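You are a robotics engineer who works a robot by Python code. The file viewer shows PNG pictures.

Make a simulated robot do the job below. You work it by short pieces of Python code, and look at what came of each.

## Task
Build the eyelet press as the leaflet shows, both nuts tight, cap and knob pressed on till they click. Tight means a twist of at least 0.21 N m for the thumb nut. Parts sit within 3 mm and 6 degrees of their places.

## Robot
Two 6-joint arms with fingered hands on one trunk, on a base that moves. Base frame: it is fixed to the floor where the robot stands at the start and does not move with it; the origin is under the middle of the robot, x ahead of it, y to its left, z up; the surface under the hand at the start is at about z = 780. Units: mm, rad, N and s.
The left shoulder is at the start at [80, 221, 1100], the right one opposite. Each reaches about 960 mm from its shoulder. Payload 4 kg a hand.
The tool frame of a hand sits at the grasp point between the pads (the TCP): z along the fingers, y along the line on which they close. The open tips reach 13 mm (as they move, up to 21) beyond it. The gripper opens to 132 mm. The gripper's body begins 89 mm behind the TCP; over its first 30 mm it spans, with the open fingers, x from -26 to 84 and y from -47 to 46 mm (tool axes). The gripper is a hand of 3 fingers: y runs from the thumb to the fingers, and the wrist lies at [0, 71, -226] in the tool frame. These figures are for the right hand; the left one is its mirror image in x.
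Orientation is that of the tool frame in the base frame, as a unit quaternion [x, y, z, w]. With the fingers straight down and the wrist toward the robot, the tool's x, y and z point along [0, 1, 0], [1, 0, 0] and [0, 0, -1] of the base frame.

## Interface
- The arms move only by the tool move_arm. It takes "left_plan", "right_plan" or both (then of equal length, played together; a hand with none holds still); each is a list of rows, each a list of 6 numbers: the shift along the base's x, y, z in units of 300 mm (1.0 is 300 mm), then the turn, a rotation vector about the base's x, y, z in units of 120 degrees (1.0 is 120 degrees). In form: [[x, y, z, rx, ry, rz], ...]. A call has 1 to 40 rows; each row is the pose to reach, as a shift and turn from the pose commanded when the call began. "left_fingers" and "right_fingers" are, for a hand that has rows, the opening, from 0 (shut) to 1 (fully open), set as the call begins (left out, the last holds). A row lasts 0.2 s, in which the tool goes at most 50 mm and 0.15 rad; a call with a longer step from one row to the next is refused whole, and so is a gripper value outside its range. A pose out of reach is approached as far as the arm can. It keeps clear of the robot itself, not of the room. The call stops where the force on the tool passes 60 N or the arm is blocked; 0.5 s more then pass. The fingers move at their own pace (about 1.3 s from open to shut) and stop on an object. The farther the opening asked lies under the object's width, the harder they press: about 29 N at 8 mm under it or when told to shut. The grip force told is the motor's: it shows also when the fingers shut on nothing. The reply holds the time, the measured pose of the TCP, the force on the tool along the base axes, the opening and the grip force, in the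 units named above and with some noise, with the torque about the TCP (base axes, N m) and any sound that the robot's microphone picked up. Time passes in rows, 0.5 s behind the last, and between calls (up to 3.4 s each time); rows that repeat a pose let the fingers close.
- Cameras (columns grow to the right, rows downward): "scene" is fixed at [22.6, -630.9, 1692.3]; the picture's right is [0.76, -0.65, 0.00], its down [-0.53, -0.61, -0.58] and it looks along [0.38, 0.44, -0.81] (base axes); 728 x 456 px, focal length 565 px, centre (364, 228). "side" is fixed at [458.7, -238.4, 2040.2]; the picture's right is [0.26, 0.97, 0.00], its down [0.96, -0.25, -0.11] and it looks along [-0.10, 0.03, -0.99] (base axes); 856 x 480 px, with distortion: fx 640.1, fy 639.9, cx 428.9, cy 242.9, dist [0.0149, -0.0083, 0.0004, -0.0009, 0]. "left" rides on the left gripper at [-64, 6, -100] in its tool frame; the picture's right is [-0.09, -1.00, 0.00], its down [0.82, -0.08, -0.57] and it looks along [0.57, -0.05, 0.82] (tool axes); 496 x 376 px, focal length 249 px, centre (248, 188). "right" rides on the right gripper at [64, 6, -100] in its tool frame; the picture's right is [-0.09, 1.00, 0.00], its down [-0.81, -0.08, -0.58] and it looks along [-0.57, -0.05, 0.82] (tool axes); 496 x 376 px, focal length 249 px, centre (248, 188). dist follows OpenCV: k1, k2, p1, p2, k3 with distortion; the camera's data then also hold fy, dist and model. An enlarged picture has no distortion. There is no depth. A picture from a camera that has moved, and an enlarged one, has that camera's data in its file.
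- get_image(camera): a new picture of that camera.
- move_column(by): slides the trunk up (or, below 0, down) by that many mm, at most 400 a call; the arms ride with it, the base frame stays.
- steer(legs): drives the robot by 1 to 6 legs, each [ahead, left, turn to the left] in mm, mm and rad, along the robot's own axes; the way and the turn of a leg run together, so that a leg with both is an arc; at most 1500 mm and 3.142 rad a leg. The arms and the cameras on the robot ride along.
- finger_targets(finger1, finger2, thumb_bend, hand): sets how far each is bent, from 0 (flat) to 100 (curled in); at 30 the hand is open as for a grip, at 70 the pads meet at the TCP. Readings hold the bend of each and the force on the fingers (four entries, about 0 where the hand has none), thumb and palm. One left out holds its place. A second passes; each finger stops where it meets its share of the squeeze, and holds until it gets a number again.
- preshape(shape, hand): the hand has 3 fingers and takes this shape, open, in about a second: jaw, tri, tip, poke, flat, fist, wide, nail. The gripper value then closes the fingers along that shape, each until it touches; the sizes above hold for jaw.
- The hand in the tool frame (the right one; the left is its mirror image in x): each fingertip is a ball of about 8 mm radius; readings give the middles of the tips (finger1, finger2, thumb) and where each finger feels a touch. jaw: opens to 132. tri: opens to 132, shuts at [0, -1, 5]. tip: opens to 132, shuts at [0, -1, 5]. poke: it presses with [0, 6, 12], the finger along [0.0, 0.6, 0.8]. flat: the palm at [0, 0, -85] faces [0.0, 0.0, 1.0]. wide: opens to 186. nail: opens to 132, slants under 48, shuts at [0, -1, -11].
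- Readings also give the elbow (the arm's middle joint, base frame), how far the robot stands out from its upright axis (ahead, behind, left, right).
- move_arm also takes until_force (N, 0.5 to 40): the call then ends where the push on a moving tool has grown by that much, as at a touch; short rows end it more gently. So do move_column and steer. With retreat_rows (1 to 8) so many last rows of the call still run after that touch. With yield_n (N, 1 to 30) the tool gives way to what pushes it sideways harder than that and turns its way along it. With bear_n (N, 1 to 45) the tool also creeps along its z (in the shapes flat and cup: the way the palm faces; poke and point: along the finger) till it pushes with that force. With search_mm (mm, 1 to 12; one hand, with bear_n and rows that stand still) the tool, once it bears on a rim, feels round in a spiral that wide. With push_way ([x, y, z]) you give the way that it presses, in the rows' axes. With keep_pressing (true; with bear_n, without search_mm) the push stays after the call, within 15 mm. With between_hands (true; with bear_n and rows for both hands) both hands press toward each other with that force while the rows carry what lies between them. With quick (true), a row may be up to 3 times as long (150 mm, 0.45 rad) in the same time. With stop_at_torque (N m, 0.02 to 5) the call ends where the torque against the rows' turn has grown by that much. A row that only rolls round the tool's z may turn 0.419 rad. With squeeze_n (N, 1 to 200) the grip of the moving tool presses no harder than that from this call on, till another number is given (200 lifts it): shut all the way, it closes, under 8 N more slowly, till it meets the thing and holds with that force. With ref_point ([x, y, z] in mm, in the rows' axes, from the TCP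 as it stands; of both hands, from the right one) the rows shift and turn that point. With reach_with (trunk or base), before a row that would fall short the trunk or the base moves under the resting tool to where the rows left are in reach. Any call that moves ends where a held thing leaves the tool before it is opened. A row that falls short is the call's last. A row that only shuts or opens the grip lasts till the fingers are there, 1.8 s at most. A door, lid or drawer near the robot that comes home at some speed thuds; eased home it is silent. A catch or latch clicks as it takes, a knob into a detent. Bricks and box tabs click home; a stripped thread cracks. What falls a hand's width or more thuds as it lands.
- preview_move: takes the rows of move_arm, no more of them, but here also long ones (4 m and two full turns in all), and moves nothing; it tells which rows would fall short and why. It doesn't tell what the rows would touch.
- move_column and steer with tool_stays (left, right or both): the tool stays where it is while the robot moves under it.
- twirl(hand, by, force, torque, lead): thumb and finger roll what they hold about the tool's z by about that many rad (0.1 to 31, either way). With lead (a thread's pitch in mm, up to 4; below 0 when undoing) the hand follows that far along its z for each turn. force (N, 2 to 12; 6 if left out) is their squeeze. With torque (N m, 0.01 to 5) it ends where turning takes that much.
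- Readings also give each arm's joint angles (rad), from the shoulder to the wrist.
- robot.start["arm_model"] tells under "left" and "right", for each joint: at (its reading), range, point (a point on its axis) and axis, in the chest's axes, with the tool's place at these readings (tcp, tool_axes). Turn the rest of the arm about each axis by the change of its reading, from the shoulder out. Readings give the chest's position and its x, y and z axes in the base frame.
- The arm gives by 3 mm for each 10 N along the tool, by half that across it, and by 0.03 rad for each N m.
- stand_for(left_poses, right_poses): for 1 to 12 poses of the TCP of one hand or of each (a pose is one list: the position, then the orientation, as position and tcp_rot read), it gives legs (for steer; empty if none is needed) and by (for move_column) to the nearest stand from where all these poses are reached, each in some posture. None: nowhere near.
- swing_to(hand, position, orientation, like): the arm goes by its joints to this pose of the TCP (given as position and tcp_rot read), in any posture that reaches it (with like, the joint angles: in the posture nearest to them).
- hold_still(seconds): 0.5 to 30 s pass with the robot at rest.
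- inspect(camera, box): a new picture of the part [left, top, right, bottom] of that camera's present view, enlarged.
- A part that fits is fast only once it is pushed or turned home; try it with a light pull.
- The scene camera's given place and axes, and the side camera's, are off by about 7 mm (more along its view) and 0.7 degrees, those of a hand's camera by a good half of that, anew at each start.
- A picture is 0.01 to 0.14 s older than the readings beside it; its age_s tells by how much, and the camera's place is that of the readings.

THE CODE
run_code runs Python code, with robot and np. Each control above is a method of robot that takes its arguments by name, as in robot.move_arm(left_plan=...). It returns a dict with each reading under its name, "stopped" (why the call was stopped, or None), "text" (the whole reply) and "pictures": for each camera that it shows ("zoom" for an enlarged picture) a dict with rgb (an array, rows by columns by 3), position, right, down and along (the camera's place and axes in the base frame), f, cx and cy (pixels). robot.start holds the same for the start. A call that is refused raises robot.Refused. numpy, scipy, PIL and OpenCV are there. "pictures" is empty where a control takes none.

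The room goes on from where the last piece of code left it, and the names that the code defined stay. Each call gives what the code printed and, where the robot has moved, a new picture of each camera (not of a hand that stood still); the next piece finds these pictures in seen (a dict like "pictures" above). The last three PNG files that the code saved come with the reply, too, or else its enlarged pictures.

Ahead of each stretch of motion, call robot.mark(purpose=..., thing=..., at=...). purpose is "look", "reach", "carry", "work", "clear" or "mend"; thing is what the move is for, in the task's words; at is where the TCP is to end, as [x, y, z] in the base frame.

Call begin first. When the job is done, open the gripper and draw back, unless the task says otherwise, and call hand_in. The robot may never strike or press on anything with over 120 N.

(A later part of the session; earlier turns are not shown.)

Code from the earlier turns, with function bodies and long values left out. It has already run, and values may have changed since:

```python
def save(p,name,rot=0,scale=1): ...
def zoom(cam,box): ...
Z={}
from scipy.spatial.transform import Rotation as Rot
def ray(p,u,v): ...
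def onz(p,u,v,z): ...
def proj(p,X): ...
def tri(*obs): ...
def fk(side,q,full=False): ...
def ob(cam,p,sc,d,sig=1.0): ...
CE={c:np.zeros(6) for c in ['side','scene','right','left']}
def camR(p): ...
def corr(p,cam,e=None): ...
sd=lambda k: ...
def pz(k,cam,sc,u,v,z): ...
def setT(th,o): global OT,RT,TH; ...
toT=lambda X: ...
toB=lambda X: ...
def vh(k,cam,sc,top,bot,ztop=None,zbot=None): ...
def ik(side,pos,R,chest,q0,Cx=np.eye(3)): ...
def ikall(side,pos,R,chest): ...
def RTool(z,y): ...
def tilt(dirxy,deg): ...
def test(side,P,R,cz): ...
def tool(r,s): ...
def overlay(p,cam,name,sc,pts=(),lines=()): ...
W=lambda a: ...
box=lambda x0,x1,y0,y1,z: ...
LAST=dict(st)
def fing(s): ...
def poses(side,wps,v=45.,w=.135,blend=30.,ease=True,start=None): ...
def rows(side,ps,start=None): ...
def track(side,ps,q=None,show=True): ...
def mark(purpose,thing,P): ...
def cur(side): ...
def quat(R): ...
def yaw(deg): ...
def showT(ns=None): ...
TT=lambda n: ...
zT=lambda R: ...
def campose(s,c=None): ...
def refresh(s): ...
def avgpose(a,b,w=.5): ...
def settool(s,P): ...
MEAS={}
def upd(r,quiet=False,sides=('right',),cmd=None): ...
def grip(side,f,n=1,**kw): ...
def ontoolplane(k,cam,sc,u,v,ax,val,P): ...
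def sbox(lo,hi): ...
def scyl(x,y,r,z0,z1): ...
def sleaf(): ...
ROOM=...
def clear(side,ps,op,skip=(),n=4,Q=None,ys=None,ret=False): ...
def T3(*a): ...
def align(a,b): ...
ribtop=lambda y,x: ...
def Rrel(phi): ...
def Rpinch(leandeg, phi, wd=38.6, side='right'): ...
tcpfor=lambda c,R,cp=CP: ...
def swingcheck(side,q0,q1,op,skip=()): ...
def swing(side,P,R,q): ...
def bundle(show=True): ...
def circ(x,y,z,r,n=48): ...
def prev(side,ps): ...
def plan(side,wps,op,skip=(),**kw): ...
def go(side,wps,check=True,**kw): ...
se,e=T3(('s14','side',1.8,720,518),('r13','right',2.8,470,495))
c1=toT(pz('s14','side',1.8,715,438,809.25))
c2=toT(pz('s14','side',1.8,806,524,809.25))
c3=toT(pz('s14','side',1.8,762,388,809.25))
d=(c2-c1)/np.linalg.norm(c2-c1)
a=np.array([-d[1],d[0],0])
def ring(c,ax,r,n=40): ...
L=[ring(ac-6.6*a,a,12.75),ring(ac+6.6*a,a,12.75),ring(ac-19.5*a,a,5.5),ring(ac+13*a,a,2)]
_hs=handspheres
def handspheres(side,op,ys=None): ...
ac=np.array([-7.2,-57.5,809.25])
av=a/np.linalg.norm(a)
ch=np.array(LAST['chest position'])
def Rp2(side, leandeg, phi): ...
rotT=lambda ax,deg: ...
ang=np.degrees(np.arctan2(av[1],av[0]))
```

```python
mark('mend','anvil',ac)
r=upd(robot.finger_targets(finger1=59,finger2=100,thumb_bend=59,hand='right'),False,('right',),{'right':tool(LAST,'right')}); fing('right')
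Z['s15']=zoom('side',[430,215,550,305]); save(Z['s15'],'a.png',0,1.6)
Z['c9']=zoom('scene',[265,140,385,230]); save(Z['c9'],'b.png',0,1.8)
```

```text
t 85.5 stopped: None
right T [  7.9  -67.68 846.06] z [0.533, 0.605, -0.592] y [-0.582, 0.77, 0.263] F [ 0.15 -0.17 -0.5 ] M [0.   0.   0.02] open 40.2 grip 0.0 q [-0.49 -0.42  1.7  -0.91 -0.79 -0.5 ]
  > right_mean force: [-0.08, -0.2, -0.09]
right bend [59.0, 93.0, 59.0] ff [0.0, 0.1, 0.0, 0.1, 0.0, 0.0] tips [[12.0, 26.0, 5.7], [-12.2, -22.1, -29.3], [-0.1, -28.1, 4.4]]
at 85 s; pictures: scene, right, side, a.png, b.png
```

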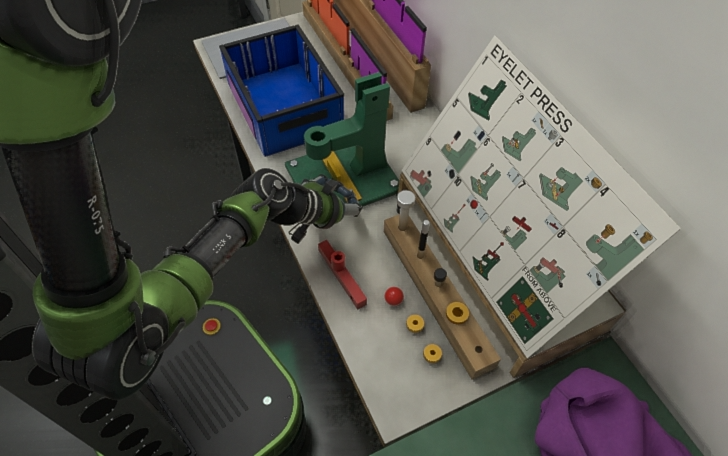

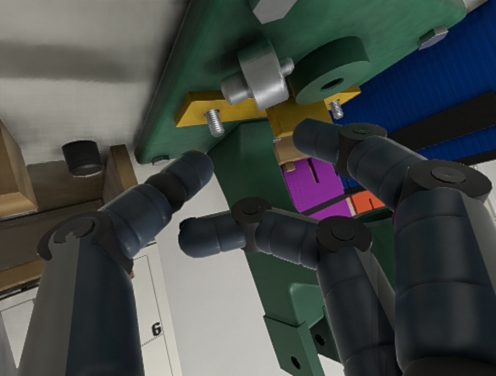

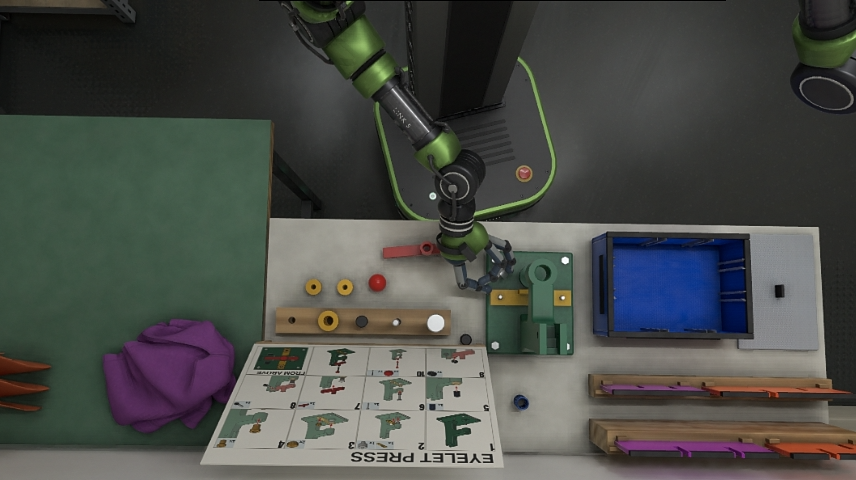

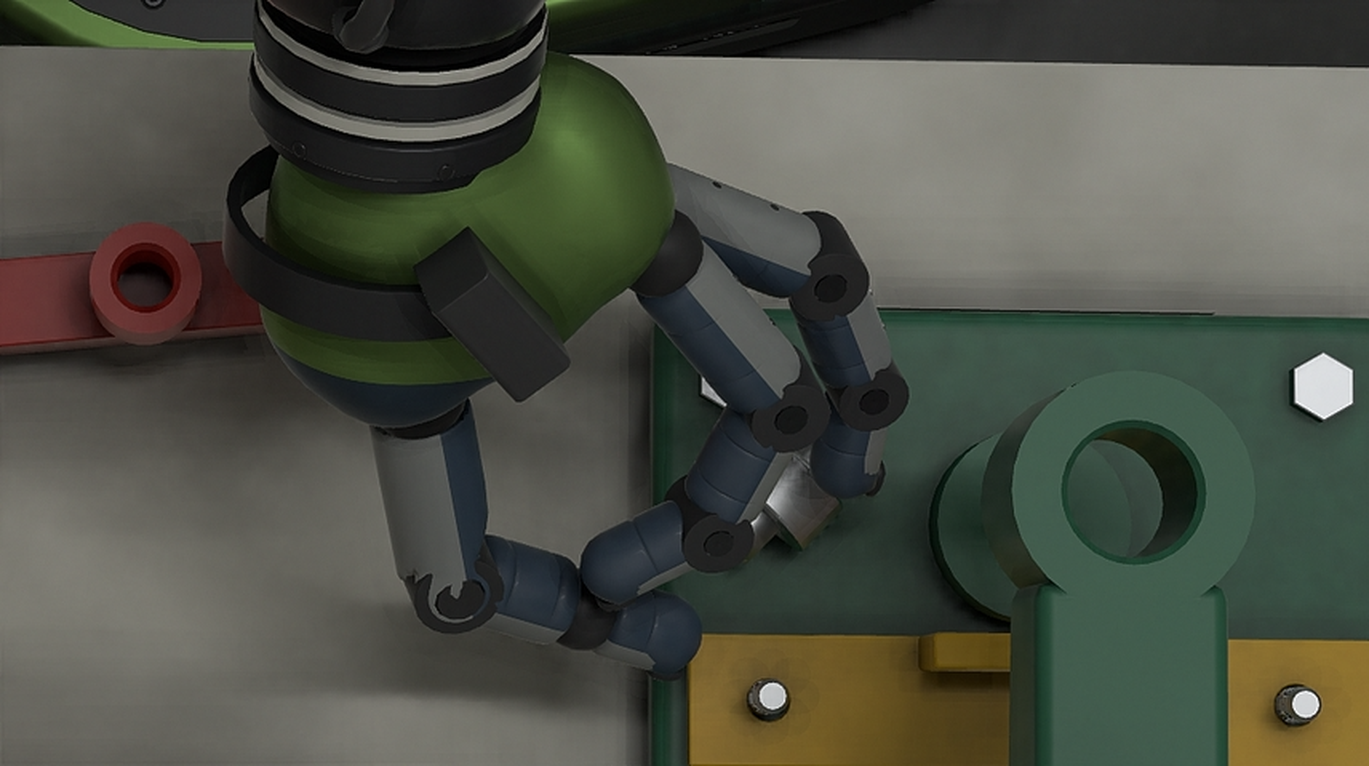

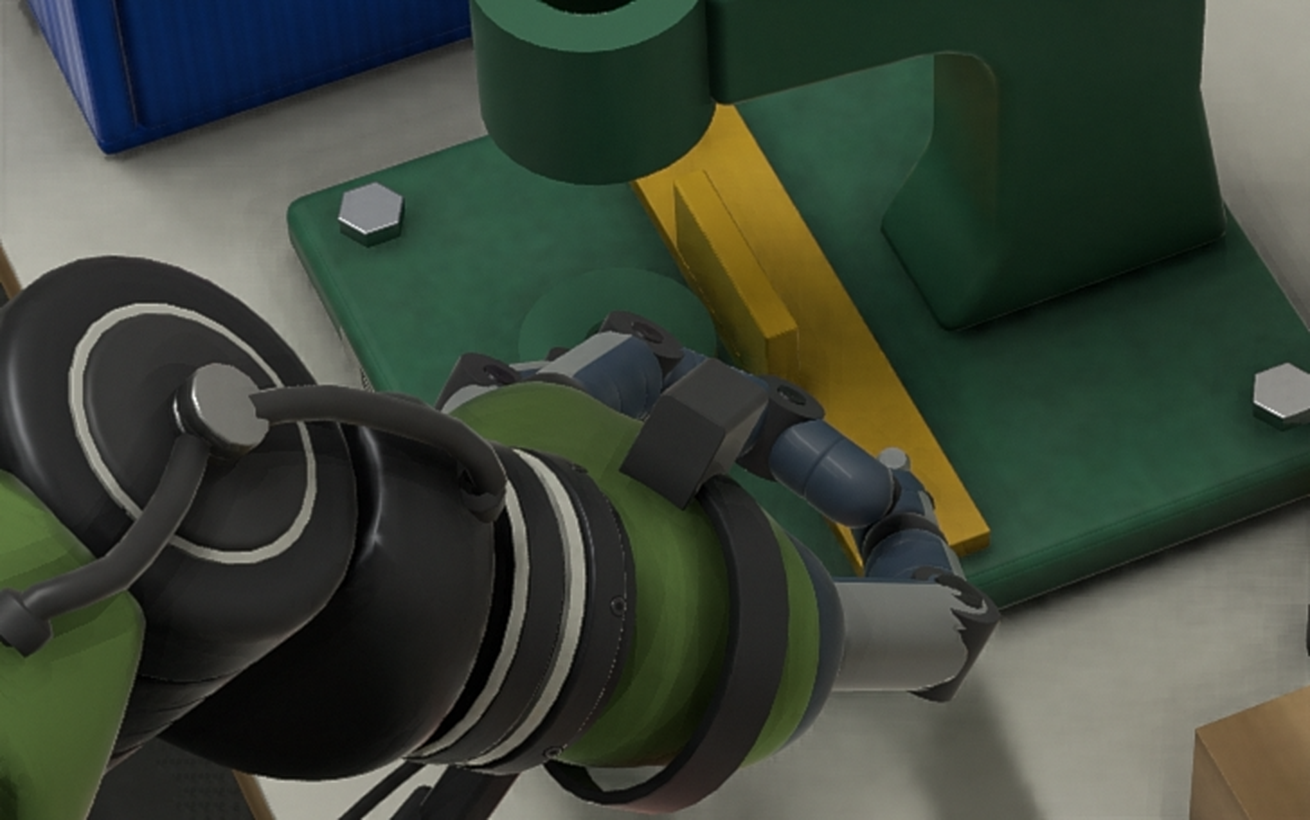

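```python
import inspect as _insp
for c in ['scene','side','right']:
    p=robot.get_image(camera=c)['pictures'][c]; Z['n_'+c]=p; save(p,f'/tmp/n_{c}.png',scale=1.5 if c!='right' else 2)
print(LAST['right_bend'],LAST['right_fingertips'])
```

```text
[59.0, 93.0, 59.0] [[12.0, 26.0, 5.7], [-12.2, -22.1, -29.3], [-0.1, -28.1, 4.4]]
at 85 s; pictures: n_scene.png, n_side.png, n_right.png
```

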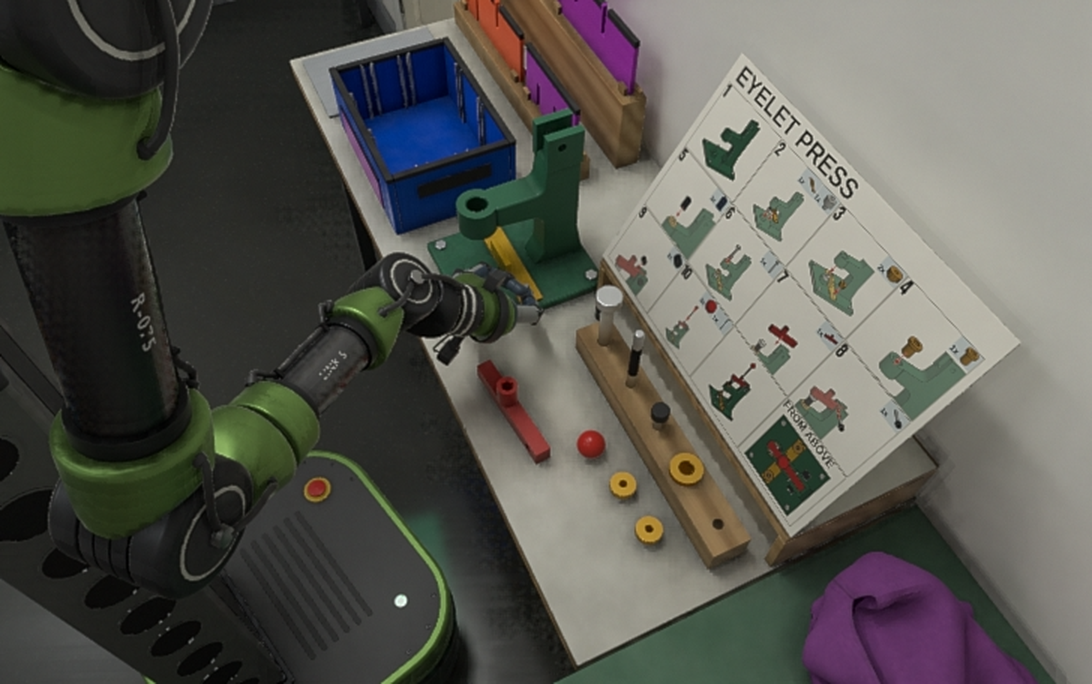

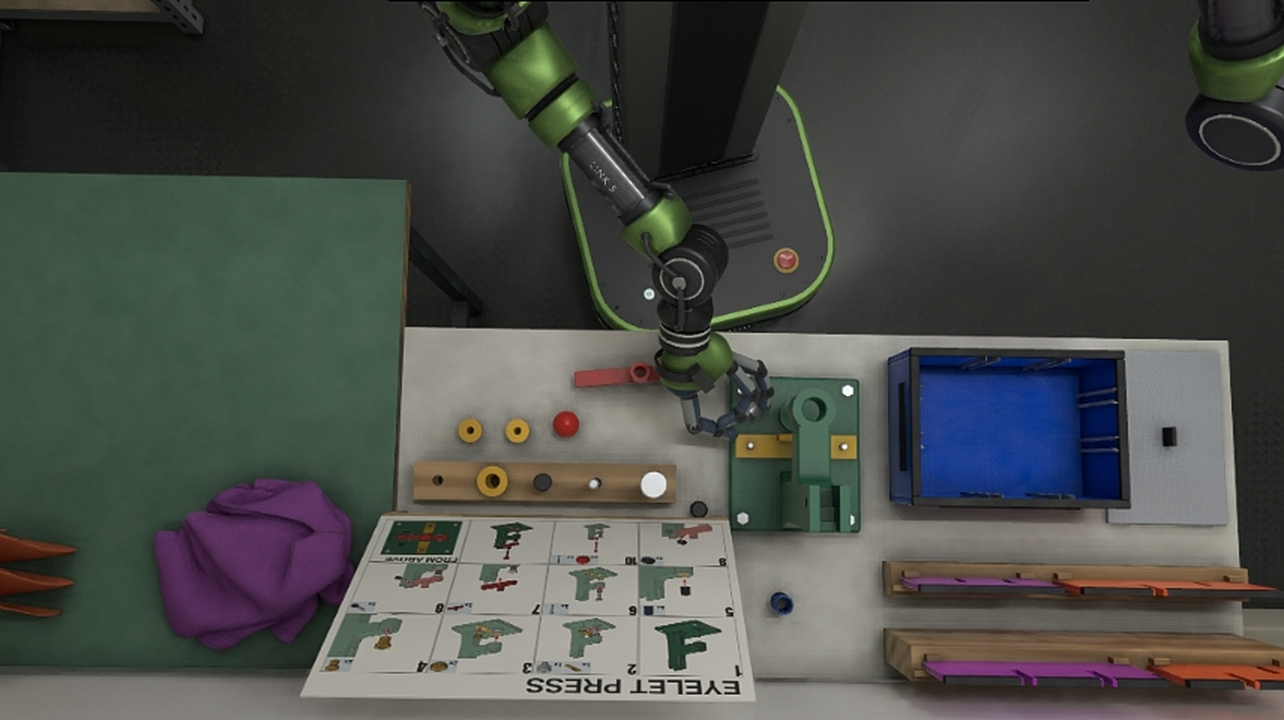

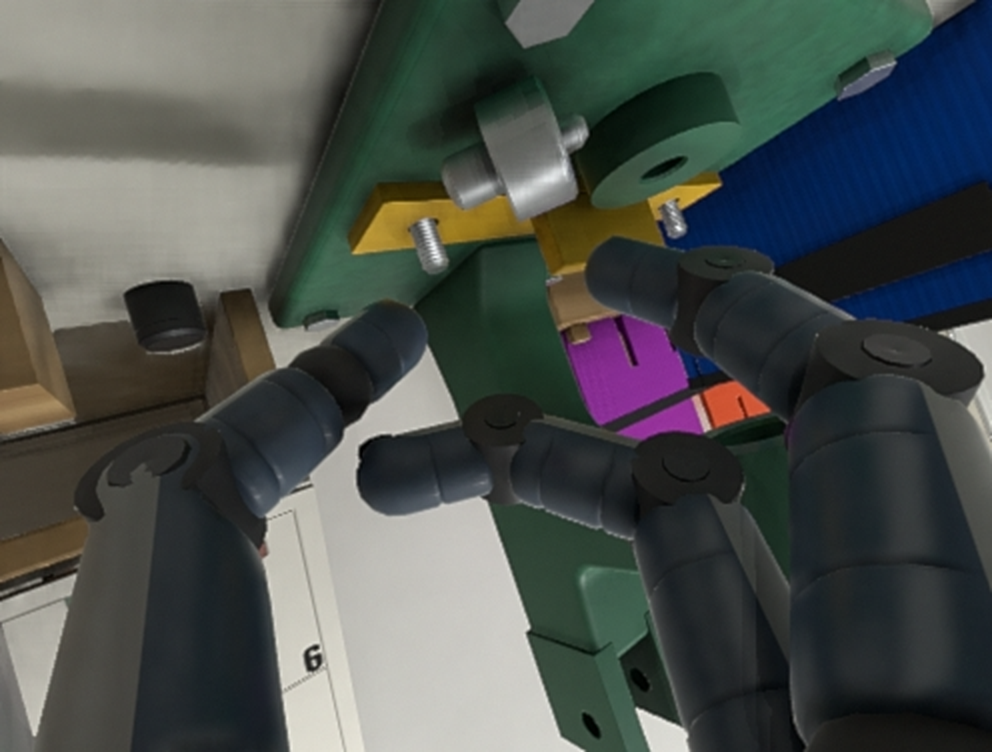

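```python
r=robot.get_image(camera='right'); print([k for k in r.keys()])
print(r.get('right_bend'),r.get('right_fingertips'))
# finger 2 joints from the hand picture: rays hit plane x=-12-10 (joint hub faces) in tool frame
p=Z['n_right']; q=corr(p,'right'); P0,R0=tool(LAST,'right')
def toolray(u,v,x,sc=2,p=p):
    u=(u+.5)/sc-.5; v=(v+.5)/sc-.5
    d=np.array(p['along'])+np.array(p['right'])*(u-p['cx'])/p['f']+np.array(p['down'])*(v-p['cy'])/p['f']
    o=R0.T@(np.array(p['position'])-P0); d=R0.T@d
    return o+d*(x-o[0])/d[0]
print('f2 k1',toolray(686,462,-2),'k2',toolray(502,415,-3),'tip',toolray(392,476,-12))
print('f1 k1',toolray(897,352,22),'k2',toolray(726,261,21),'tip',toolray(618,270,12))
print('th k1',toolray(148,462,11),'k2',toolray(332,385,0),'tip',toolray(392,338,0))
```

```text
['stopped', 'text', 'taken', 'pictures']
None None
f2 k1 [ -2.    31.49 -39.18] k2 [ -3.    -0.36 -21.68] tip [-12.   -24.16 -28.1 ]
f1 k1 [ 22.    54.72 -44.62] k2 [21.   45.91 -8.36] tip [12.   29.44 11.76]
th k1 [ 11.   -55.77 -44.12] k2 [ -0.   -38.24 -10.57] tip [  0.   -27.79   8.47]
at 85 s; pictures: none, as the robot has not moved
```

```python
CURL={'right':True,'left':False}
_handspheres0=handspheres
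def handspheres(side,op,ys=None):
    P,r,nm=_handspheres0(side,op,ys)
    if CURL[side]:
        m=1 if side=='right' else -1
        keep=[i for i in range(len(nm)) if not(nm[i].startswith('f2') or (nm[i]=='nail' and m*P[i][0]<-6 and P[i][1]>0))]
        P=P[keep];r=r[keep];nm=[nm[i] for i in keep]
        pts=[np.array([-12*m,30,-86.]),np.array([-12*m,30,-40.]),np.array([-12*m,0,-23.]),np.array([-12*m,-22,-29.])]
        for a,b in zip(pts[:-1],pts[1:]):
            for t in np.linspace(0,1,5): P=np.vstack([P,a*(1-t)+b*t]); r=np.r_[r,10.5]; nm=nm+['f2c']
    return P,r,nm
print(ac,av)
def sanvil(c,a):
    c=np.array(c,float);a=np.array(a,float);a/=np.linalg.norm(a)
    def f(X):
        d=X-c; h=d@a; rr=np.linalg.norm(d-h[:,None]*a,axis=1); o=[]
        for R_,h0,h1 in[(12.75,-7,7),(5.75,-19,-7),(3,7,13)]:
            dr=rr-R_; dh=np.maximum(h0-h,h-h1); o.append(np.minimum(np.maximum(dr,dh),0)+np.hypot(np.maximum(dr,0),np.maximum(dh,0)))
        return np.min(o,0)
    return f
ROOM['anvil']=sanvil(ac,av)
for phi in(-25,-30,-35,-40,-45,-50):
    R=Rpinch(317.5,phi); P=tcpfor(ac,R); qq=ikall('right',toB(P),R,np.array(LAST['chest position']))
    print(phi,P,[q[[0,1,3,4,5,6]].round(2).tolist() for q in qq])
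    clear('right',[(toB(P),R)],34,n=6)
```

```text
[ -7.2  -57.5  809.25] [-0.74  0.68  0.  ]
-25 [-11.09 -51.34 810.77] [[-0.76, -0.13, 1.5, -0.86, -0.93, -2.42], [-0.76, -0.13, 1.5, 2.28, 0.93, 0.72]]
clear: [('head', (-24.5, 'palm', 0)), ('rib', (-2.8, 'th', 0)), ('bolt', (-0.6, 'f1tip', 0)), ('plate', (0.5, 'nail', 0)), ('anvil', (4.7, 'thtip', 0)), ('fence', (5.8, 'nail', 0))]
-30 [-11.17 -51.27 810.15] [[-0.81, -0.11, 1.45, -0.97, -0.98, -2.35], [-0.81, -0.11, 1.45, 2.17, 0.98, 0.79]]
clear: [('head', (-18.7, 'palm', 0)), ('rib', (-1.9, 'th', 0)), ('bolt', (-0.8, 'f1tip', 0)), ('plate', (0.4, 'nail', 0)), ('anvil', (4.7, 'thtip', 0)), ('fence', (5.5, 'nail', 0))]
-35 [-11.21 -51.24 809.52] [[-0.86, -0.09, 1.38, -1.07, -1.03, -2.29], [-0.86, -0.09, 1.38, 2.07, 1.03, 0.85]]
clear: [('head', (-12.1, 'palm', 0)), ('rib', (-0.9, 'th', 0)), ('bolt', (-0.9, 'f1tip', 0)), ('plate', (0.4, 'nail', 0)), ('anvil', (4.7, 'thtip', 0)), ('boss', (5.4, 'thtip', 0))]
-40 [-11.2  -51.24 808.9 ] [[-0.9, -0.06, 1.31, -1.16, -1.08, -2.24], [-0.9, -0.06, 1.31, 1.98, 1.08, 0.9]]
clear: [('head', (-5.3, 'palm', 0)), ('bolt', (-1.0, 'f1tip', 0)), ('rib', (0.1, 'th', 0)), ('plate', (0.4, 'nail', 0)), ('boss', (4.5, 'f2c', 0)), ('anvil', (4.7, 'thtip', 0))]
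-45 [-11.16 -51.28 808.27] [[-0.94, -0.03, 1.22, -1.25, -1.13, -2.19], [-0.94, -0.03, 1.22, 1.89, 1.13, 0.95]]
clear: [('bolt', (-1.1, 'f1tip', 0)), ('plate', (0.6, 'nail', 0)), ('rib', (1.1, 'th', 0)), ('head', (1.4, 'palm', 0)), ('boss', (1.9, 'f2c', 0)), ('anvil', (4.7, 'thtip', 0))]
-50 [-11.08 -51.35 807.65] [[-0.97, 0.01, 1.12, -1.33, -1.18, -2.15], [-0.97, 0.01, 1.12, 1.81, 1.18, 0.99]]
clear: [('bolt', (-1.2, 'f1tip', 0)), ('boss', (-0.8, 'f2c', 0)), ('plate', (0.8, 'nail', 0)), ('rib', (2.1, 'th', 0)), ('anvil', (4.7, 'thtip', 0)), ('fence', (6.2, 'nail', 0))]
at 85 s; pictures: none, as the robot has not moved
```

```python
res=[]
Pm,rm,nmm=handspheres('right',30)
keys=['head','arm','bolt','bolt2','rib','plate','boss','anvil','fence','studR','box']
for phi in(-42,-45,-48,-51):
  for roll in(-8,-4,0,4,8):
    for sk in(-6,-3,0,3,6):
      for dz in(1,2,3):
        R=rotT(av,roll)@Rpinch(317.5+sk,phi); up=RT.T@rotT(av,roll)@np.array([0,0,1.])
        P=tcpfor(ac+up*dz,R); X=toT(Pm@R.T+toB(P))
        d={k:(ROOM[k](X)-rm).min() for k in keys}
        res.append((min(v for k,v in d.items() if k!='anvil'),phi,roll,sk,dz,{k:round(float(v),1) for k,v in d.items() if v<6}))
res.sort(key=lambda a:-a[0])
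for x in res[:8]: print(x)
for x in [a for a in res if a[4]==2][:8]: print(x)
for x in [a for a in res if a[4]==2 and a[3]==0][:4]: print(x)
```

```text
(np.float64(3.190796050855072), -45, 0, 6, 3, {'bolt': 3.2, 'rib': 5.9, 'plate': 3.9, 'boss': 4.3, 'anvil': 2.9})
(np.float64(3.149387295664603), -48, 0, 6, 3, {'bolt': 3.1, 'plate': 4.1, 'boss': 3.9, 'anvil': 2.9})
(np.float64(3.05355757803947), -42, 0, 6, 3, {'head': 3.1, 'bolt': 3.2, 'rib': 5.3, 'plate': 3.8, 'boss': 4.7, 'anvil': 2.9})
(np.float64(2.8021938331730993), -51, 0, 6, 3, {'bolt': 3.1, 'plate': 4.3, 'boss': 2.8, 'anvil': 2.9})
(np.float64(2.6827173501654347), -45, 0, 3, 3, {'head': 4.3, 'bolt': 2.7, 'rib': 4.2, 'plate': 3.9, 'boss': 5.0, 'anvil': 3.0})
(np.float64(2.636644990511291), -48, 0, 3, 3, {'bolt': 2.6, 'rib': 4.7, 'plate': 4.1, 'boss': 3.6, 'anvil': 2.9})
(np.float64(2.3534534458363705), -42, 0, 6, 2, {'head': 3.4, 'bolt': 2.4, 'rib': 5.2, 'plate': 2.8, 'boss': 3.9, 'anvil': 2.8})
(np.float64(2.311417933917374), -45, 0, 6, 2, {'bolt': 2.3, 'rib': 5.8, 'plate': 2.9, 'boss': 3.5, 'anvil': 2.8})
(np.float64(2.3534534458363705), -42, 0, 6, 2, {'head': 3.4, 'bolt': 2.4, 'rib': 5.2, 'plate': 2.8, 'boss': 3.9, 'anvil': 2.8})
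(np.float64(2.311417933917374), -45, 0, 6, 2, {'bolt': 2.3, 'rib': 5.8, 'plate': 2.9, 'boss': 3.5, 'anvil': 2.8})
(np.float64(2.2721422635332793), -48, 0, 6, 2, {'bolt': 2.3, 'plate': 3.1, 'boss': 3.0, 'anvil': 2.8})
(np.float64(1.9260244683968768), -51, 0, 6, 2, {'bolt': 2.2, 'plate': 3.3, 'boss': 1.9, 'anvil': 2.8})
(np.float64(1.7930938709172288), -45, 4, 3, 2, {'head': 1.8, 'bolt': 3.3, 'rib': 3.3, 'plate': 2.4, 'boss': 2.3, 'anvil': 2.9})
(np.float64(1.758574658699711), -45, 0, 3, 2, {'head': 4.3, 'bolt': 1.8, 'rib': 4.1, 'plate': 2.9, 'boss': 4.2, 'anvil': 2.9})
(np.float64(1.7141336611456008), -48, 0, 3, 2, {'bolt': 1.7, 'rib': 4.7, 'plate': 3.1, 'boss': 2.7, 'anvil': 2.9})
(np.float64(1.4801757524970842), -45, 4, 6, 2, {'head': 4.5, 'bolt': 3.8, 'rib': 5.1, 'plate': 2.4, 'boss': 1.5, 'anvil': 2.8})
(np.float64(1.3306401518532027), -45, 0, 0, 2, {'head': 1.3, 'bolt': 1.3, 'rib': 2.4, 'plate': 2.9, 'boss': 3.9, 'anvil': 2.8})
(np.float64(1.2886967431717942), -48, 0, 0, 2, {'head': 5.4, 'bolt': 1.3, 'rib': 2.9, 'plate': 3.1, 'boss': 2.2, 'anvil': 2.8})
(np.float64(0.6205732314650838), -51, 0, 0, 2, {'bolt': 1.2, 'rib': 3.5, 'plate': 3.3, 'boss': 0.6, 'anvil': 2.8})
(np.float64(0.5298403851814655), -48, 4, 0, 2, {'head': 3.8, 'bolt': 2.9, 'rib': 2.2, 'plate': 2.7, 'boss': 0.5, 'anvil': 2.8})
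at 85 s; pictures: none, as the robot has not moved
```

```python
Rk=Rpinch(320.5,-46); Pk=tcpfor(ac+[0,0,2],Rk); zk=zT(Rk); print(Pk,zk)
Ppre=Pk-zk*14+[0,0,12]
Rm=Rot.from_rotvec(Rot.from_matrix(Rk@cur('right')[1].T).as_rotvec()*.6).as_matrix()@cur('right')[1]
ps=plan('right',[((-14,-58,850),Rm),(Ppre,Rk)],37,v=40,w=.125)
ps2=poses('right',[(Pk,Rk)],v=8,start=(toB(Ppre),Rk)); clear('right',ps2,30,n=7)
```

```text
[-11.47 -51.51 810.15] [ 0.54 -0.48 -0.69]
20 rows, max err 0.0 qmin [-0.98 -0.41  1.33 -1.24 -1.16 -2.28] qmax [-0.51 -0.07  1.75 -0.9  -0.83 -0.55] qend [-0.98 -0.07  1.33 -1.24 -1.15 -2.28] max dq 0.12
clear: [('head', (-19.0, 'th', 15)), ('arm', (-2.0, 'th', 15)), ('anvil', (8.3, 'f1tip', 3)), ('rib', (14.8, 'thtip', 19)), ('boss', (16.5, 'nail', 19)), ('bolt', (18.4, 'nail', 16))]
preview: every row is in reach
clear: [('head', (-2.4, 'th', 0)), ('bolt', (1.7, 'f1tip', 4)), ('anvil', (2.9, 'f1tip', 4)), ('plate', (3.0, 'nail', 4)), ('boss', (3.7, 'f2c', 4)), ('rib', (4.3, 'th', 4)), ('fence', (8.9, 'nail', 4))]
at 85 s; pictures: scene, side
```

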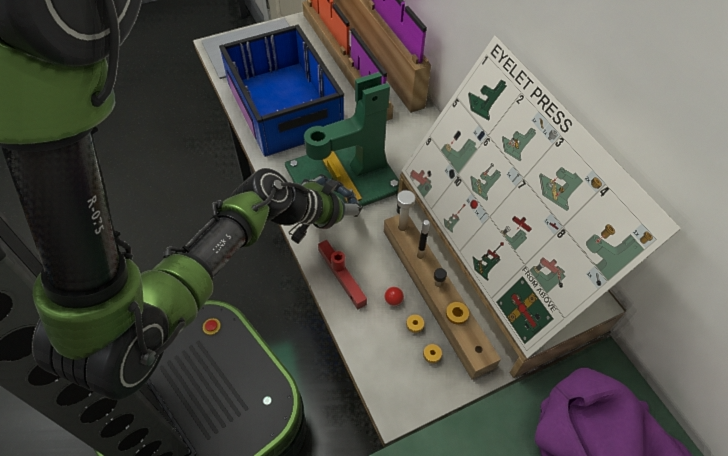

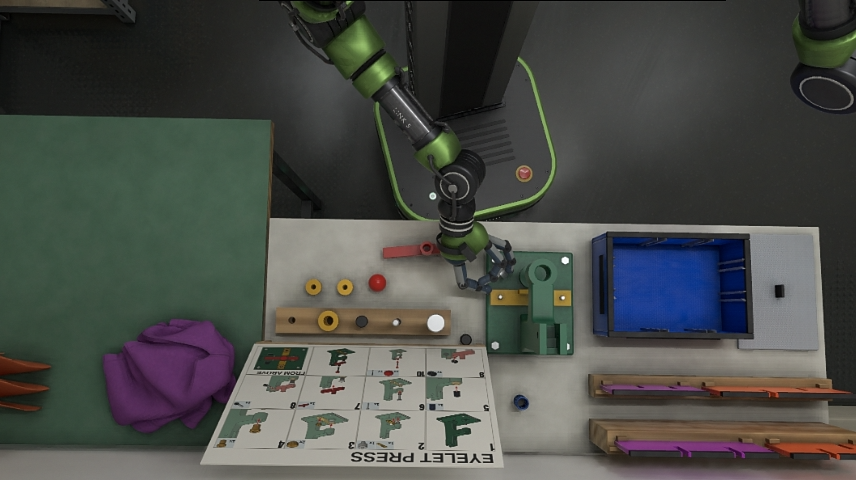

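```python
def minclear(side,ps,op,skip=(),keys=None):
    P,r,nm=handspheres(side,op); X=np.vstack([toT(P@R.T+p) for p,R in ps]); rr=np.tile(r,len(ps))
    d={k:float((f(X)-rr).min()) for k,f in ROOM.items() if k not in skip and (keys is None or k in keys)}
    k=min(d,key=d.get); return round(d[k],1),k
out=[]
for dx in(-25,-18,-10,-3):
  for dy in(-20,-12,-5,2):
    for dz in(14,18,22):
        Pp=Pk+[dx,dy,dz]; ps2=[(toB(Pp*(1-s)+Pk*s),Rk) for s in np.linspace(0,.85,8)]
        out.append((minclear('right',ps2,30,keys=keys),minclear('right',ps2[:1],37,keys=keys),dx,dy,dz))
out.sort(key=lambda a:-(a[0][0]+.2*a[1][0]))
for o in out[:10]: print(o)
```

```text
((2.1, 'anvil'), (2.7, 'head'), -10, 2, 14)
((0.6, 'anvil'), (4.0, 'head'), -18, 2, 18)
((0.8, 'head'), (0.3, 'head'), -18, 2, 22)
((-0.2, 'anvil'), (4.4, 'head'), -25, 2, 22)
((-0.4, 'anvil'), (4.6, 'anvil'), -18, 2, 14)
((-1.0, 'anvil'), (7.3, 'head'), -25, 2, 18)
((-0.6, 'anvil'), (2.5, 'head'), -10, -5, 14)
((-0.3, 'anvil'), (0.3, 'head'), -18, -5, 22)
((-0.7, 'head'), (-1.0, 'head'), -10, 2, 18)
((-1.8, 'anvil'), (4.5, 'anvil'), -25, 2, 14)
at 85 s; pictures: none, as the robot has not moved
```

```python
from scipy.optimize import minimize
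def optpath(side,wps,op,N=14,margin=8.,skip=(),held=None,start=None,wo=1.0,ws=.02,marg=None,it=150,L=120.):
    """smooth path (list of (T pos,R)) through an initial guess wps; ends fixed; keeps `margin` where it can"""
    p0,R0=start if start else cur(side)
    P=[np.array(p0,float)]+[np.array(p,float) for p,_ in wps]; Rs=[R0]
    for _,R in wps: Rs.append(Rs[-1] if R is None else R)
    seg=[np.hypot(np.linalg.norm(P[i+1]-P[i]),L*Rot.from_matrix(Rs[i+1]@Rs[i].T).magnitude())+1e-6 for i in range(len(P)-1)]; S=np.r_[0,np.cumsum(seg)]
    Pi=[];Ri=[]
    for s in np.linspace(0,S[-1],N+1):
        i=min(np.searchsorted(S,s,side='right')-1,len(seg)-1); t=(s-S[i])/seg[i]
        Pi.append(P[i]*(1-t)+P[i+1]*t); Ri.append(RT.T@Rot.from_rotvec(Rot.from_matrix(Rs[i+1]@Rs[i].T).as_rotvec()*t).as_matrix()@Rs[i])
    Pi=np.array(Pi); Ri=Rot.from_matrix(np.array(Ri))
    H,r,nm=handspheres(side,op)
    if held is not None: H=np.vstack([H,held[0]]); r=np.r_[r,held[1]]
    X0=np.einsum('nij,kj->nki',Ri.as_matrix(),H)+Pi[:,None]
    ks=[k for k,f in ROOM.items() if k not in skip and (f(X0.reshape(-1,3))-np.tile(r,N+1)).min()<60]
    def build(x):
        x=np.vstack([np.zeros(6),x.reshape(-1,6),np.zeros(6)]); return Pi+x[:,:3],Rot.from_rotvec(x[:,3:]/L)*Ri
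    def obst(Pp,Rr):
        Pm=(Pp[1:]+Pp[:-1])/2; Rm=Rot.from_rotvec((Rr[1:]*Rr[:-1].inv()).as_rotvec()/2)*Rr[:-1]
        Pa=np.vstack([Pp,Pm]); Ra=np.concatenate([Rr.as_matrix(),Rm.as_matrix()])
        X=(np.einsum('nij,kj->nki',Ra,H)+Pa[:,None]).reshape(-1,3); c=np.zeros(len(Pa))
        for k in ks:
            m=(marg or {}).get(k,margin); d=(ROOM[k](X).reshape(len(Pa),-1)-r).min(1); c+=(np.maximum(0,m-d)/m)**3*60
        return c[:N+1]*wo,c[N+1:]*wo
    def smooth(Pp,Rr):
        V=np.hstack([np.diff(Pp,axis=0),L*(Rr[1:]*Rr[:-1].inv()).as_rotvec()]); return (V**2).sum()*ws/N*3+(np.diff(V,axis=0)**2).sum()*ws*4
    def fg(x):
        b=build(x); a0,m0=obst(*b); s0=smooth(*b); g=np.zeros((N-1,6)); e=.05
        for j in range(6):
            for par in(0,1):
                y=x.reshape(-1,6).copy(); y[par::2,j]+=e; a,m=obst(*build(y)); idx=np.arange(par,N-1,2)
                g[idx,j]+=((a-a0)[idx+1]+(m-m0)[idx]+(m-m0)[idx+1])/e
        for i in range(len(x)):
            y=x.copy(); y[i]+=1e-3; g.flat[i]+=(smooth(*build(y))-s0)/1e-3
        return a0.sum()+m0.sum()+s0,g.ravel()
    s=minimize(fg,np.zeros((N-1)*6),jac=True,method='L-BFGS-B',options=dict(maxiter=it,maxfun=it*2))
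    Pp,Rr=build(s.x); return [(Pp[i],RT@Rr[i].as_matrix()) for i in range(1,N+1)]
def showpath(side,W,op,skip=(),held=None):
    H,r,nm=handspheres(side,op)
    if held is not None: H=np.vstack([H,held[0]]); r=np.r_[r,held[1]]; nm=nm+['held']*len(held[1])
    for p,R in W:
        X=toT(H@R.T+toB(p)); o=[]
        for k,f in ROOM.items():
            if k in skip: continue
            d=f(X)-r; o.append((round(float(d.min()),1),k,nm[d.argmin()]))
        print(np.round(p,1),zT(R).round(2),(RT.T@R[:,1]).round(2),sorted(o)[:3])
import time; t0=time.time()
W=optpath('right',[((-25,-70,845),Rm),(Pk+[-12,0,14],Rk),(Pk,Rk)],33,N=16,margin=10,marg={'anvil':5,'plate':4,'bolt':4,'boss':6,'rib':7},it=80)
print(time.time()-t0); showpath('right',W,33)
```

```text
12.022255182266235
[ -2.1 -66.6 841.7] [ 0.52  0.54 -0.66] [-0.64  0.76  0.12] [(6.2, 'anvil', 'f1tip'), (23.5, 'studR', 'nail'), (24.0, 'fence', 'nail')]
[-11.1 -66.4 838.7] [ 0.51  0.48 -0.71] [-0.7   0.71 -0.03] [(8.6, 'anvil', 'f1tip'), (17.7, 'bolt', 'nail'), (18.7, 'plate', 'nail')]
[-19.  -66.2 836.2] [ 0.51  0.4  -0.76] [-0.75  0.65 -0.17] [(10.5, 'bolt', 'nail'), (13.0, 'plate', 'nail'), (13.2, 'anvil', 'f1tip')]
[-25.9 -65.8 834.2] [ 0.52  0.31 -0.8 ] [-0.78  0.55 -0.29] [(7.1, 'bolt', 'nail'), (8.7, 'plate', 'nail'), (12.4, 'anvil', 'thtip')]
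[-31.6 -65.2 832.5] [ 0.53  0.21 -0.82] [-0.8   0.44 -0.4 ] [(5.7, 'plate', 'nail'), (7.8, 'bolt', 'nail'), (11.5, 'anvil', 'nail')]
[-36.2 -64.2 830.9] [ 0.54  0.11 -0.83] [-0.82  0.3  -0.49] [(4.8, 'plate', 'nail'), (9.8, 'bolt', 'f1tip'), (10.4, 'anvil', 'nail')]
[-39.7 -62.8 829.3] [ 0.56  0.01 -0.83] [-0.82  0.16 -0.55] [(5.6, 'plate', 'nail'), (9.8, 'anvil', 'nail'), (11.4, 'bolt', 'f1tip')]
[-42.2 -61.  827.7] [ 0.58 -0.08 -0.81] [-0.81  0.   -0.59] [(5.9, 'plate', 'nail'), (8.4, 'anvil', 'nail'), (12.7, 'bolt', 'f1tip')]
[-43.3 -58.8 826. ] [ 0.61 -0.17 -0.78] [-0.79 -0.14 -0.59] [(5.8, 'plate', 'nail'), (6.3, 'anvil', 'nail'), (13.0, 'bolt', 'f1tip')]
[-43.  -56.1 824.2] [ 0.63 -0.24 -0.74] [-0.78 -0.27 -0.57] [(4.9, 'plate', 'nail'), (5.2, 'anvil', 'nail'), (12.0, 'bolt', 'f1tip')]
[-40.9 -53.3 822.7] [ 0.64 -0.31 -0.7 ] [-0.76 -0.39 -0.53] [(4.7, 'plate', 'nail'), (5.2, 'anvil', 'nail'), (9.2, 'bolt', 'nail')]
[-36.9 -50.6 822. ] [ 0.65 -0.36 -0.67] [-0.74 -0.48 -0.47] [(5.4, 'anvil', 'nail'), (5.4, 'bolt', 'nail'), (6.7, 'plate', 'nail')]
[-31.1 -48.5 821.6] [ 0.64 -0.4  -0.65] [-0.74 -0.54 -0.4 ] [(3.8, 'bolt', 'nail'), (5.5, 'anvil', 'thtip'), (8.9, 'plate', 'nail')]
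[-24.3 -47.5 820.3] [ 0.62 -0.43 -0.65] [-0.74 -0.58 -0.33] [(4.7, 'bolt', 'nail'), (5.1, 'anvil', 'thtip'), (9.6, 'head', 'th')]
[-17.4 -48.6 817. ] [ 0.59 -0.46 -0.67] [-0.76 -0.6  -0.26] [(3.5, 'bolt', 'nail'), (4.8, 'anvil', 'thtip'), (8.1, 'boss', 'thtip')]
[-11.5 -51.5 810.1] [ 0.54 -0.48 -0.69] [-0.78 -0.59 -0.19] [(1.3, 'bolt', 'f1tip'), (2.7, 'plate', 'nail'), (3.4, 'rib', 'th')]
at 85 s; pictures: none, as the robot has not moved
```

```python
mark('mend','anvil',Pk)
r=upd(robot.finger_targets(hand='right',finger1=60.3,finger2=92,thumb_bend=60.8),True); fing('right')
ps=plan('right',W[:14],33,v=30,w=.11,blend=6)
r=go('right',W[:14],v=30,w=.11,blend=6); fing('right')
Z['a1']=zoom('right',(130,90,370,270)); save(Z['a1'],'/tmp/a1.png'); print(Z['a1']['rgb'].shape)
```

```text
right bend [60.0, 92.0, 60.0] ff [0.0, 0.0, 0.0, 0.1, 0.0, 0.0] tips [[12.5, 23.8, 4.8], [-12.0, -20.4, -29.3], [-1.0, -26.3, 4.1]]
22 rows, max err 0.0 qmin [-1.09 -0.41  1.24 -1.47 -1.31 -2.05] qmax [-0.51 -0.08  1.7  -0.93 -0.83 -0.52] qend [-1.03 -0.08  1.24 -1.41 -1.17 -2.05] max dq 0.11
clear: [('bolt', (3.6, 'nail', 19)), ('plate', (4.6, 'nail', 17)), ('anvil', (4.9, 'thtip', 20)), ('head', (9.1, 'th', 18)), ('boss', (11.3, 'thtip', 21)), ('table', (18.2, 'nail', 14))]
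preview: every row is in reach
t 91.3 stopped: None
right T [-24.87 -48.68 818.69] z [0.626, -0.435, -0.647] y [-0.744, -0.583, -0.327] F [-0.12  0.8  -0.5 ] M [ 0.02 -0.03  0.  ] open 36.5 grip 0.1 q [-1.04 -0.09  1.25 -1.41 -1.18 -2.05]
  > right joints allow a turn about the tool's z of: [1.396, -0.698]
right bend [60.0, 92.0, 60.0] ff [0.0, 0.0, 0.1, 0.0, 0.0, 0.1] tips [[12.5, 23.8, 4.8], [-12.0, -20.4, -29.3], [-1.0, -26.3, 4.1]]
(376, 496, 3)
at 91 s; pictures: scene, right, side, a1.png
```

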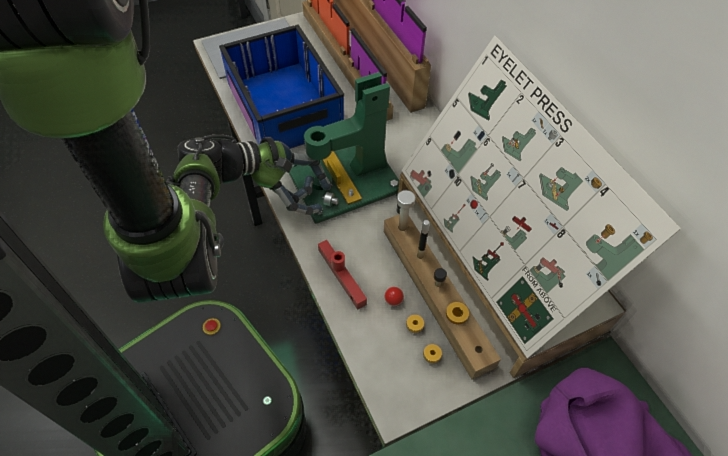

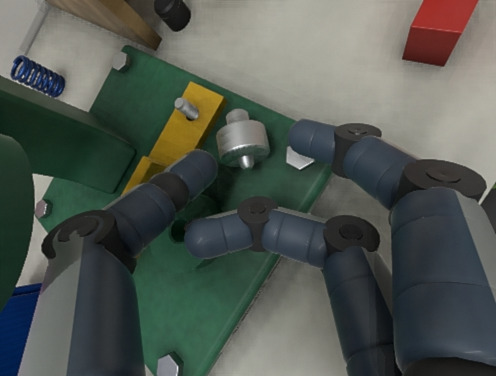

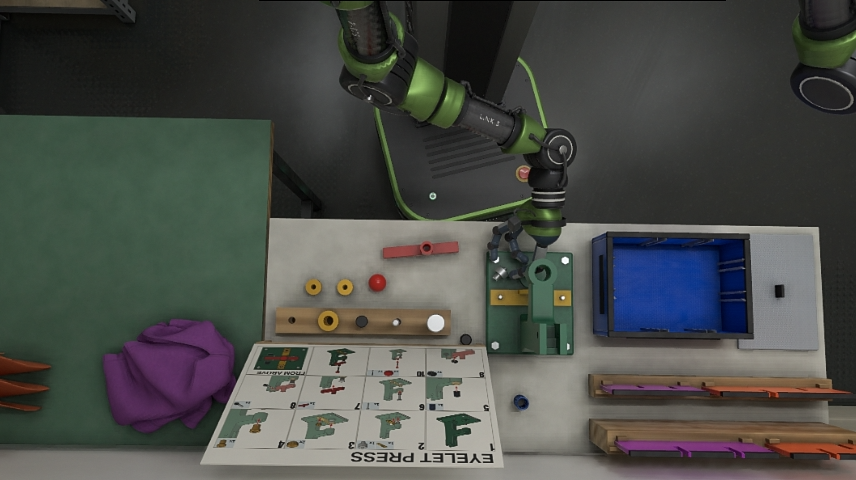

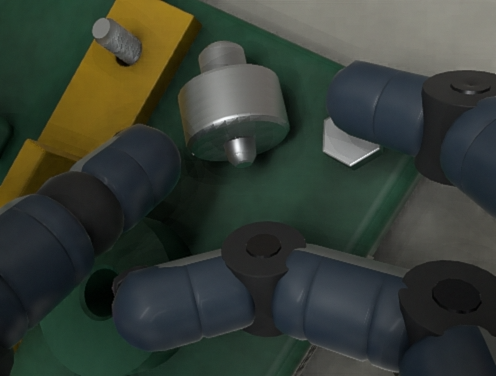

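```python
Z['r_spr1']=seen['right']
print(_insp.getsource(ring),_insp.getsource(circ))
def anvil_lines(c,a):
    c=np.array(c,float);a=np.array(a,float);a/=np.linalg.norm(a)
    return [ring(c+a*7,a,12.75),ring(c-a*7,a,12.75),ring(c-a*19,a,5.75),ring(c+a*13,a,2.5)]
overlay(Z['a1'],'right','/tmp/o1.png',2,lines=anvil_lines(ac,av)+[circ(39.7,-60.4,816.7,4),circ(-33,-68,801.7,8)])
Z['a1s']=zoom('side',(470,245,550,305)); overlay(Z['a1s'],'side','/tmp/o2.png',1.3,lines=anvil_lines(ac,av)+[circ(39.7,-60.4,816.7,4)])
```

```text
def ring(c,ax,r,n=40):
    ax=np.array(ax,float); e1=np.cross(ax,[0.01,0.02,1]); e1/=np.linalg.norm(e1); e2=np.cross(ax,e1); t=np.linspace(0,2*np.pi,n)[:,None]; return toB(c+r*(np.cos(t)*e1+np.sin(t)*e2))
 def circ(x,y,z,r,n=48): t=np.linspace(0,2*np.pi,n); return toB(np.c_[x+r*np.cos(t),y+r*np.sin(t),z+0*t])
at 91 s; pictures: o1.png, o2.png
```

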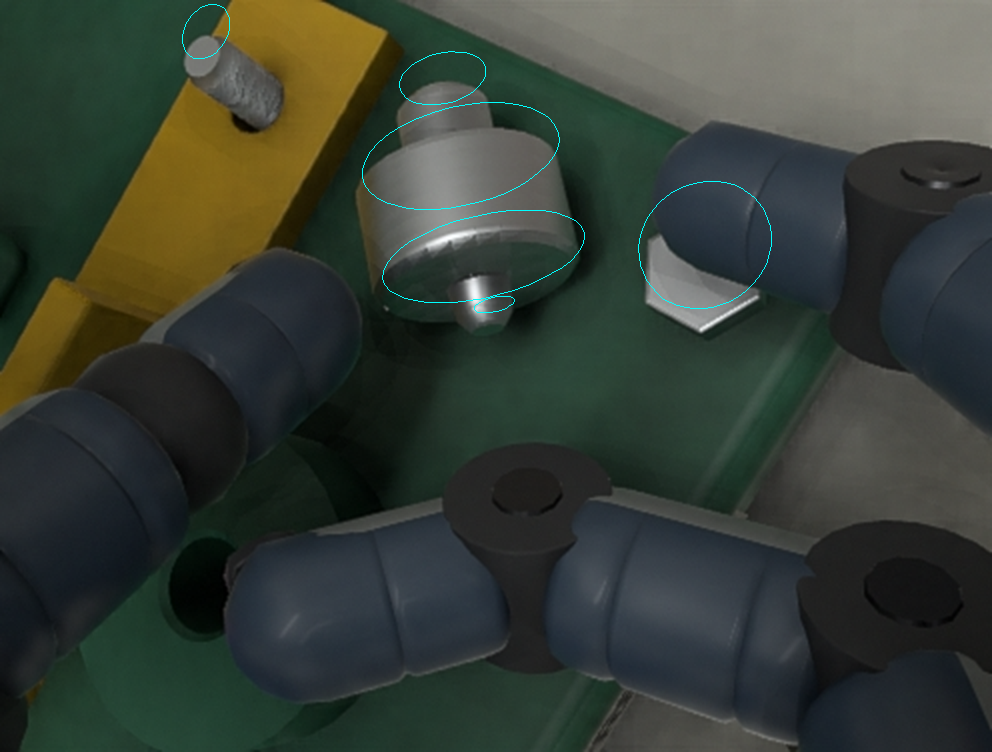

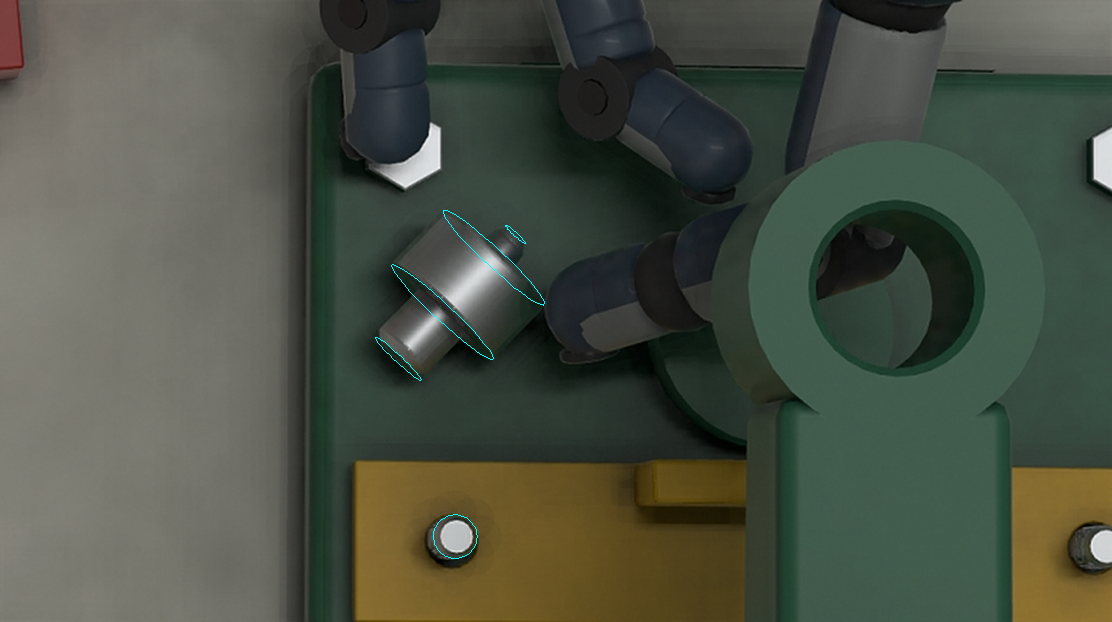

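```python
def tipsB(side):
    P0,R0=tool(LAST,side); return np.array(LAST[side+'_fingertips'])@R0.T+P0
def ballring(p,cam,c,r=8.2):
    q=corr(p,cam); d=c-np.array(q['position']); d/=np.linalg.norm(d); e1=np.cross(d,[.3,.9,.1]); e1/=np.linalg.norm(e1); e2=np.cross(d,e1); t=np.linspace(0,2*np.pi,40)[:,None]
    return c+r*(np.cos(t)*e1+np.sin(t)*e2)
tb=tipsB('right'); print(toT(tb), cur('right')[0], toT(MEAS['right'][0]))
overlay(Z['a1s'],'side','/tmp/o2.png',1.3,lines=[ballring(Z['a1s'],'side',c) for c in tb])
Z['a1c']=zoom('scene',(280,165,370,225)); overlay(Z['a1c'],'scene','/tmp/o3.png',1.4,lines=[ballring(Z['a1c'],'scene',c) for c in tb]+anvil_lines(ac,av))
Z['a1b']=zoom('right',(130,90,370,270)); overlay(Z['a1b'],'right','/tmp/o1.png',2,lines=[ballring(Z['a1b'],'right',c) for c in tb]+anvil_lines(ac,av))
print(CE); print(Z['a1']['position'],Z['a1b']['position'])
```

```text
[[-36.26 -72.43 817.44]
 [-30.43 -15.04 837.18]
 [ -2.59 -33.67 824.97]] [-24.49 -47.89 819.74] [-24.87 -48.68 818.69]
{'side': array([-0.  ,  0.01, -0.01,  0.3 ,  2.12, -1.95]), 'scene': array([-0.01,  0.01, -0.01,  1.65,  1.  , -2.19]), 'right': array([-0.01, -0.01, -0.  , -1.34,  3.86,  4.41]), 'left': array([-0.,  0., -0.,  0.,  0.,  0.])}
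[360.2 -50.4 925.4] [360.2 -50.4 925.4]
at 91 s; pictures: o2.png, o3.png, o1.png
```

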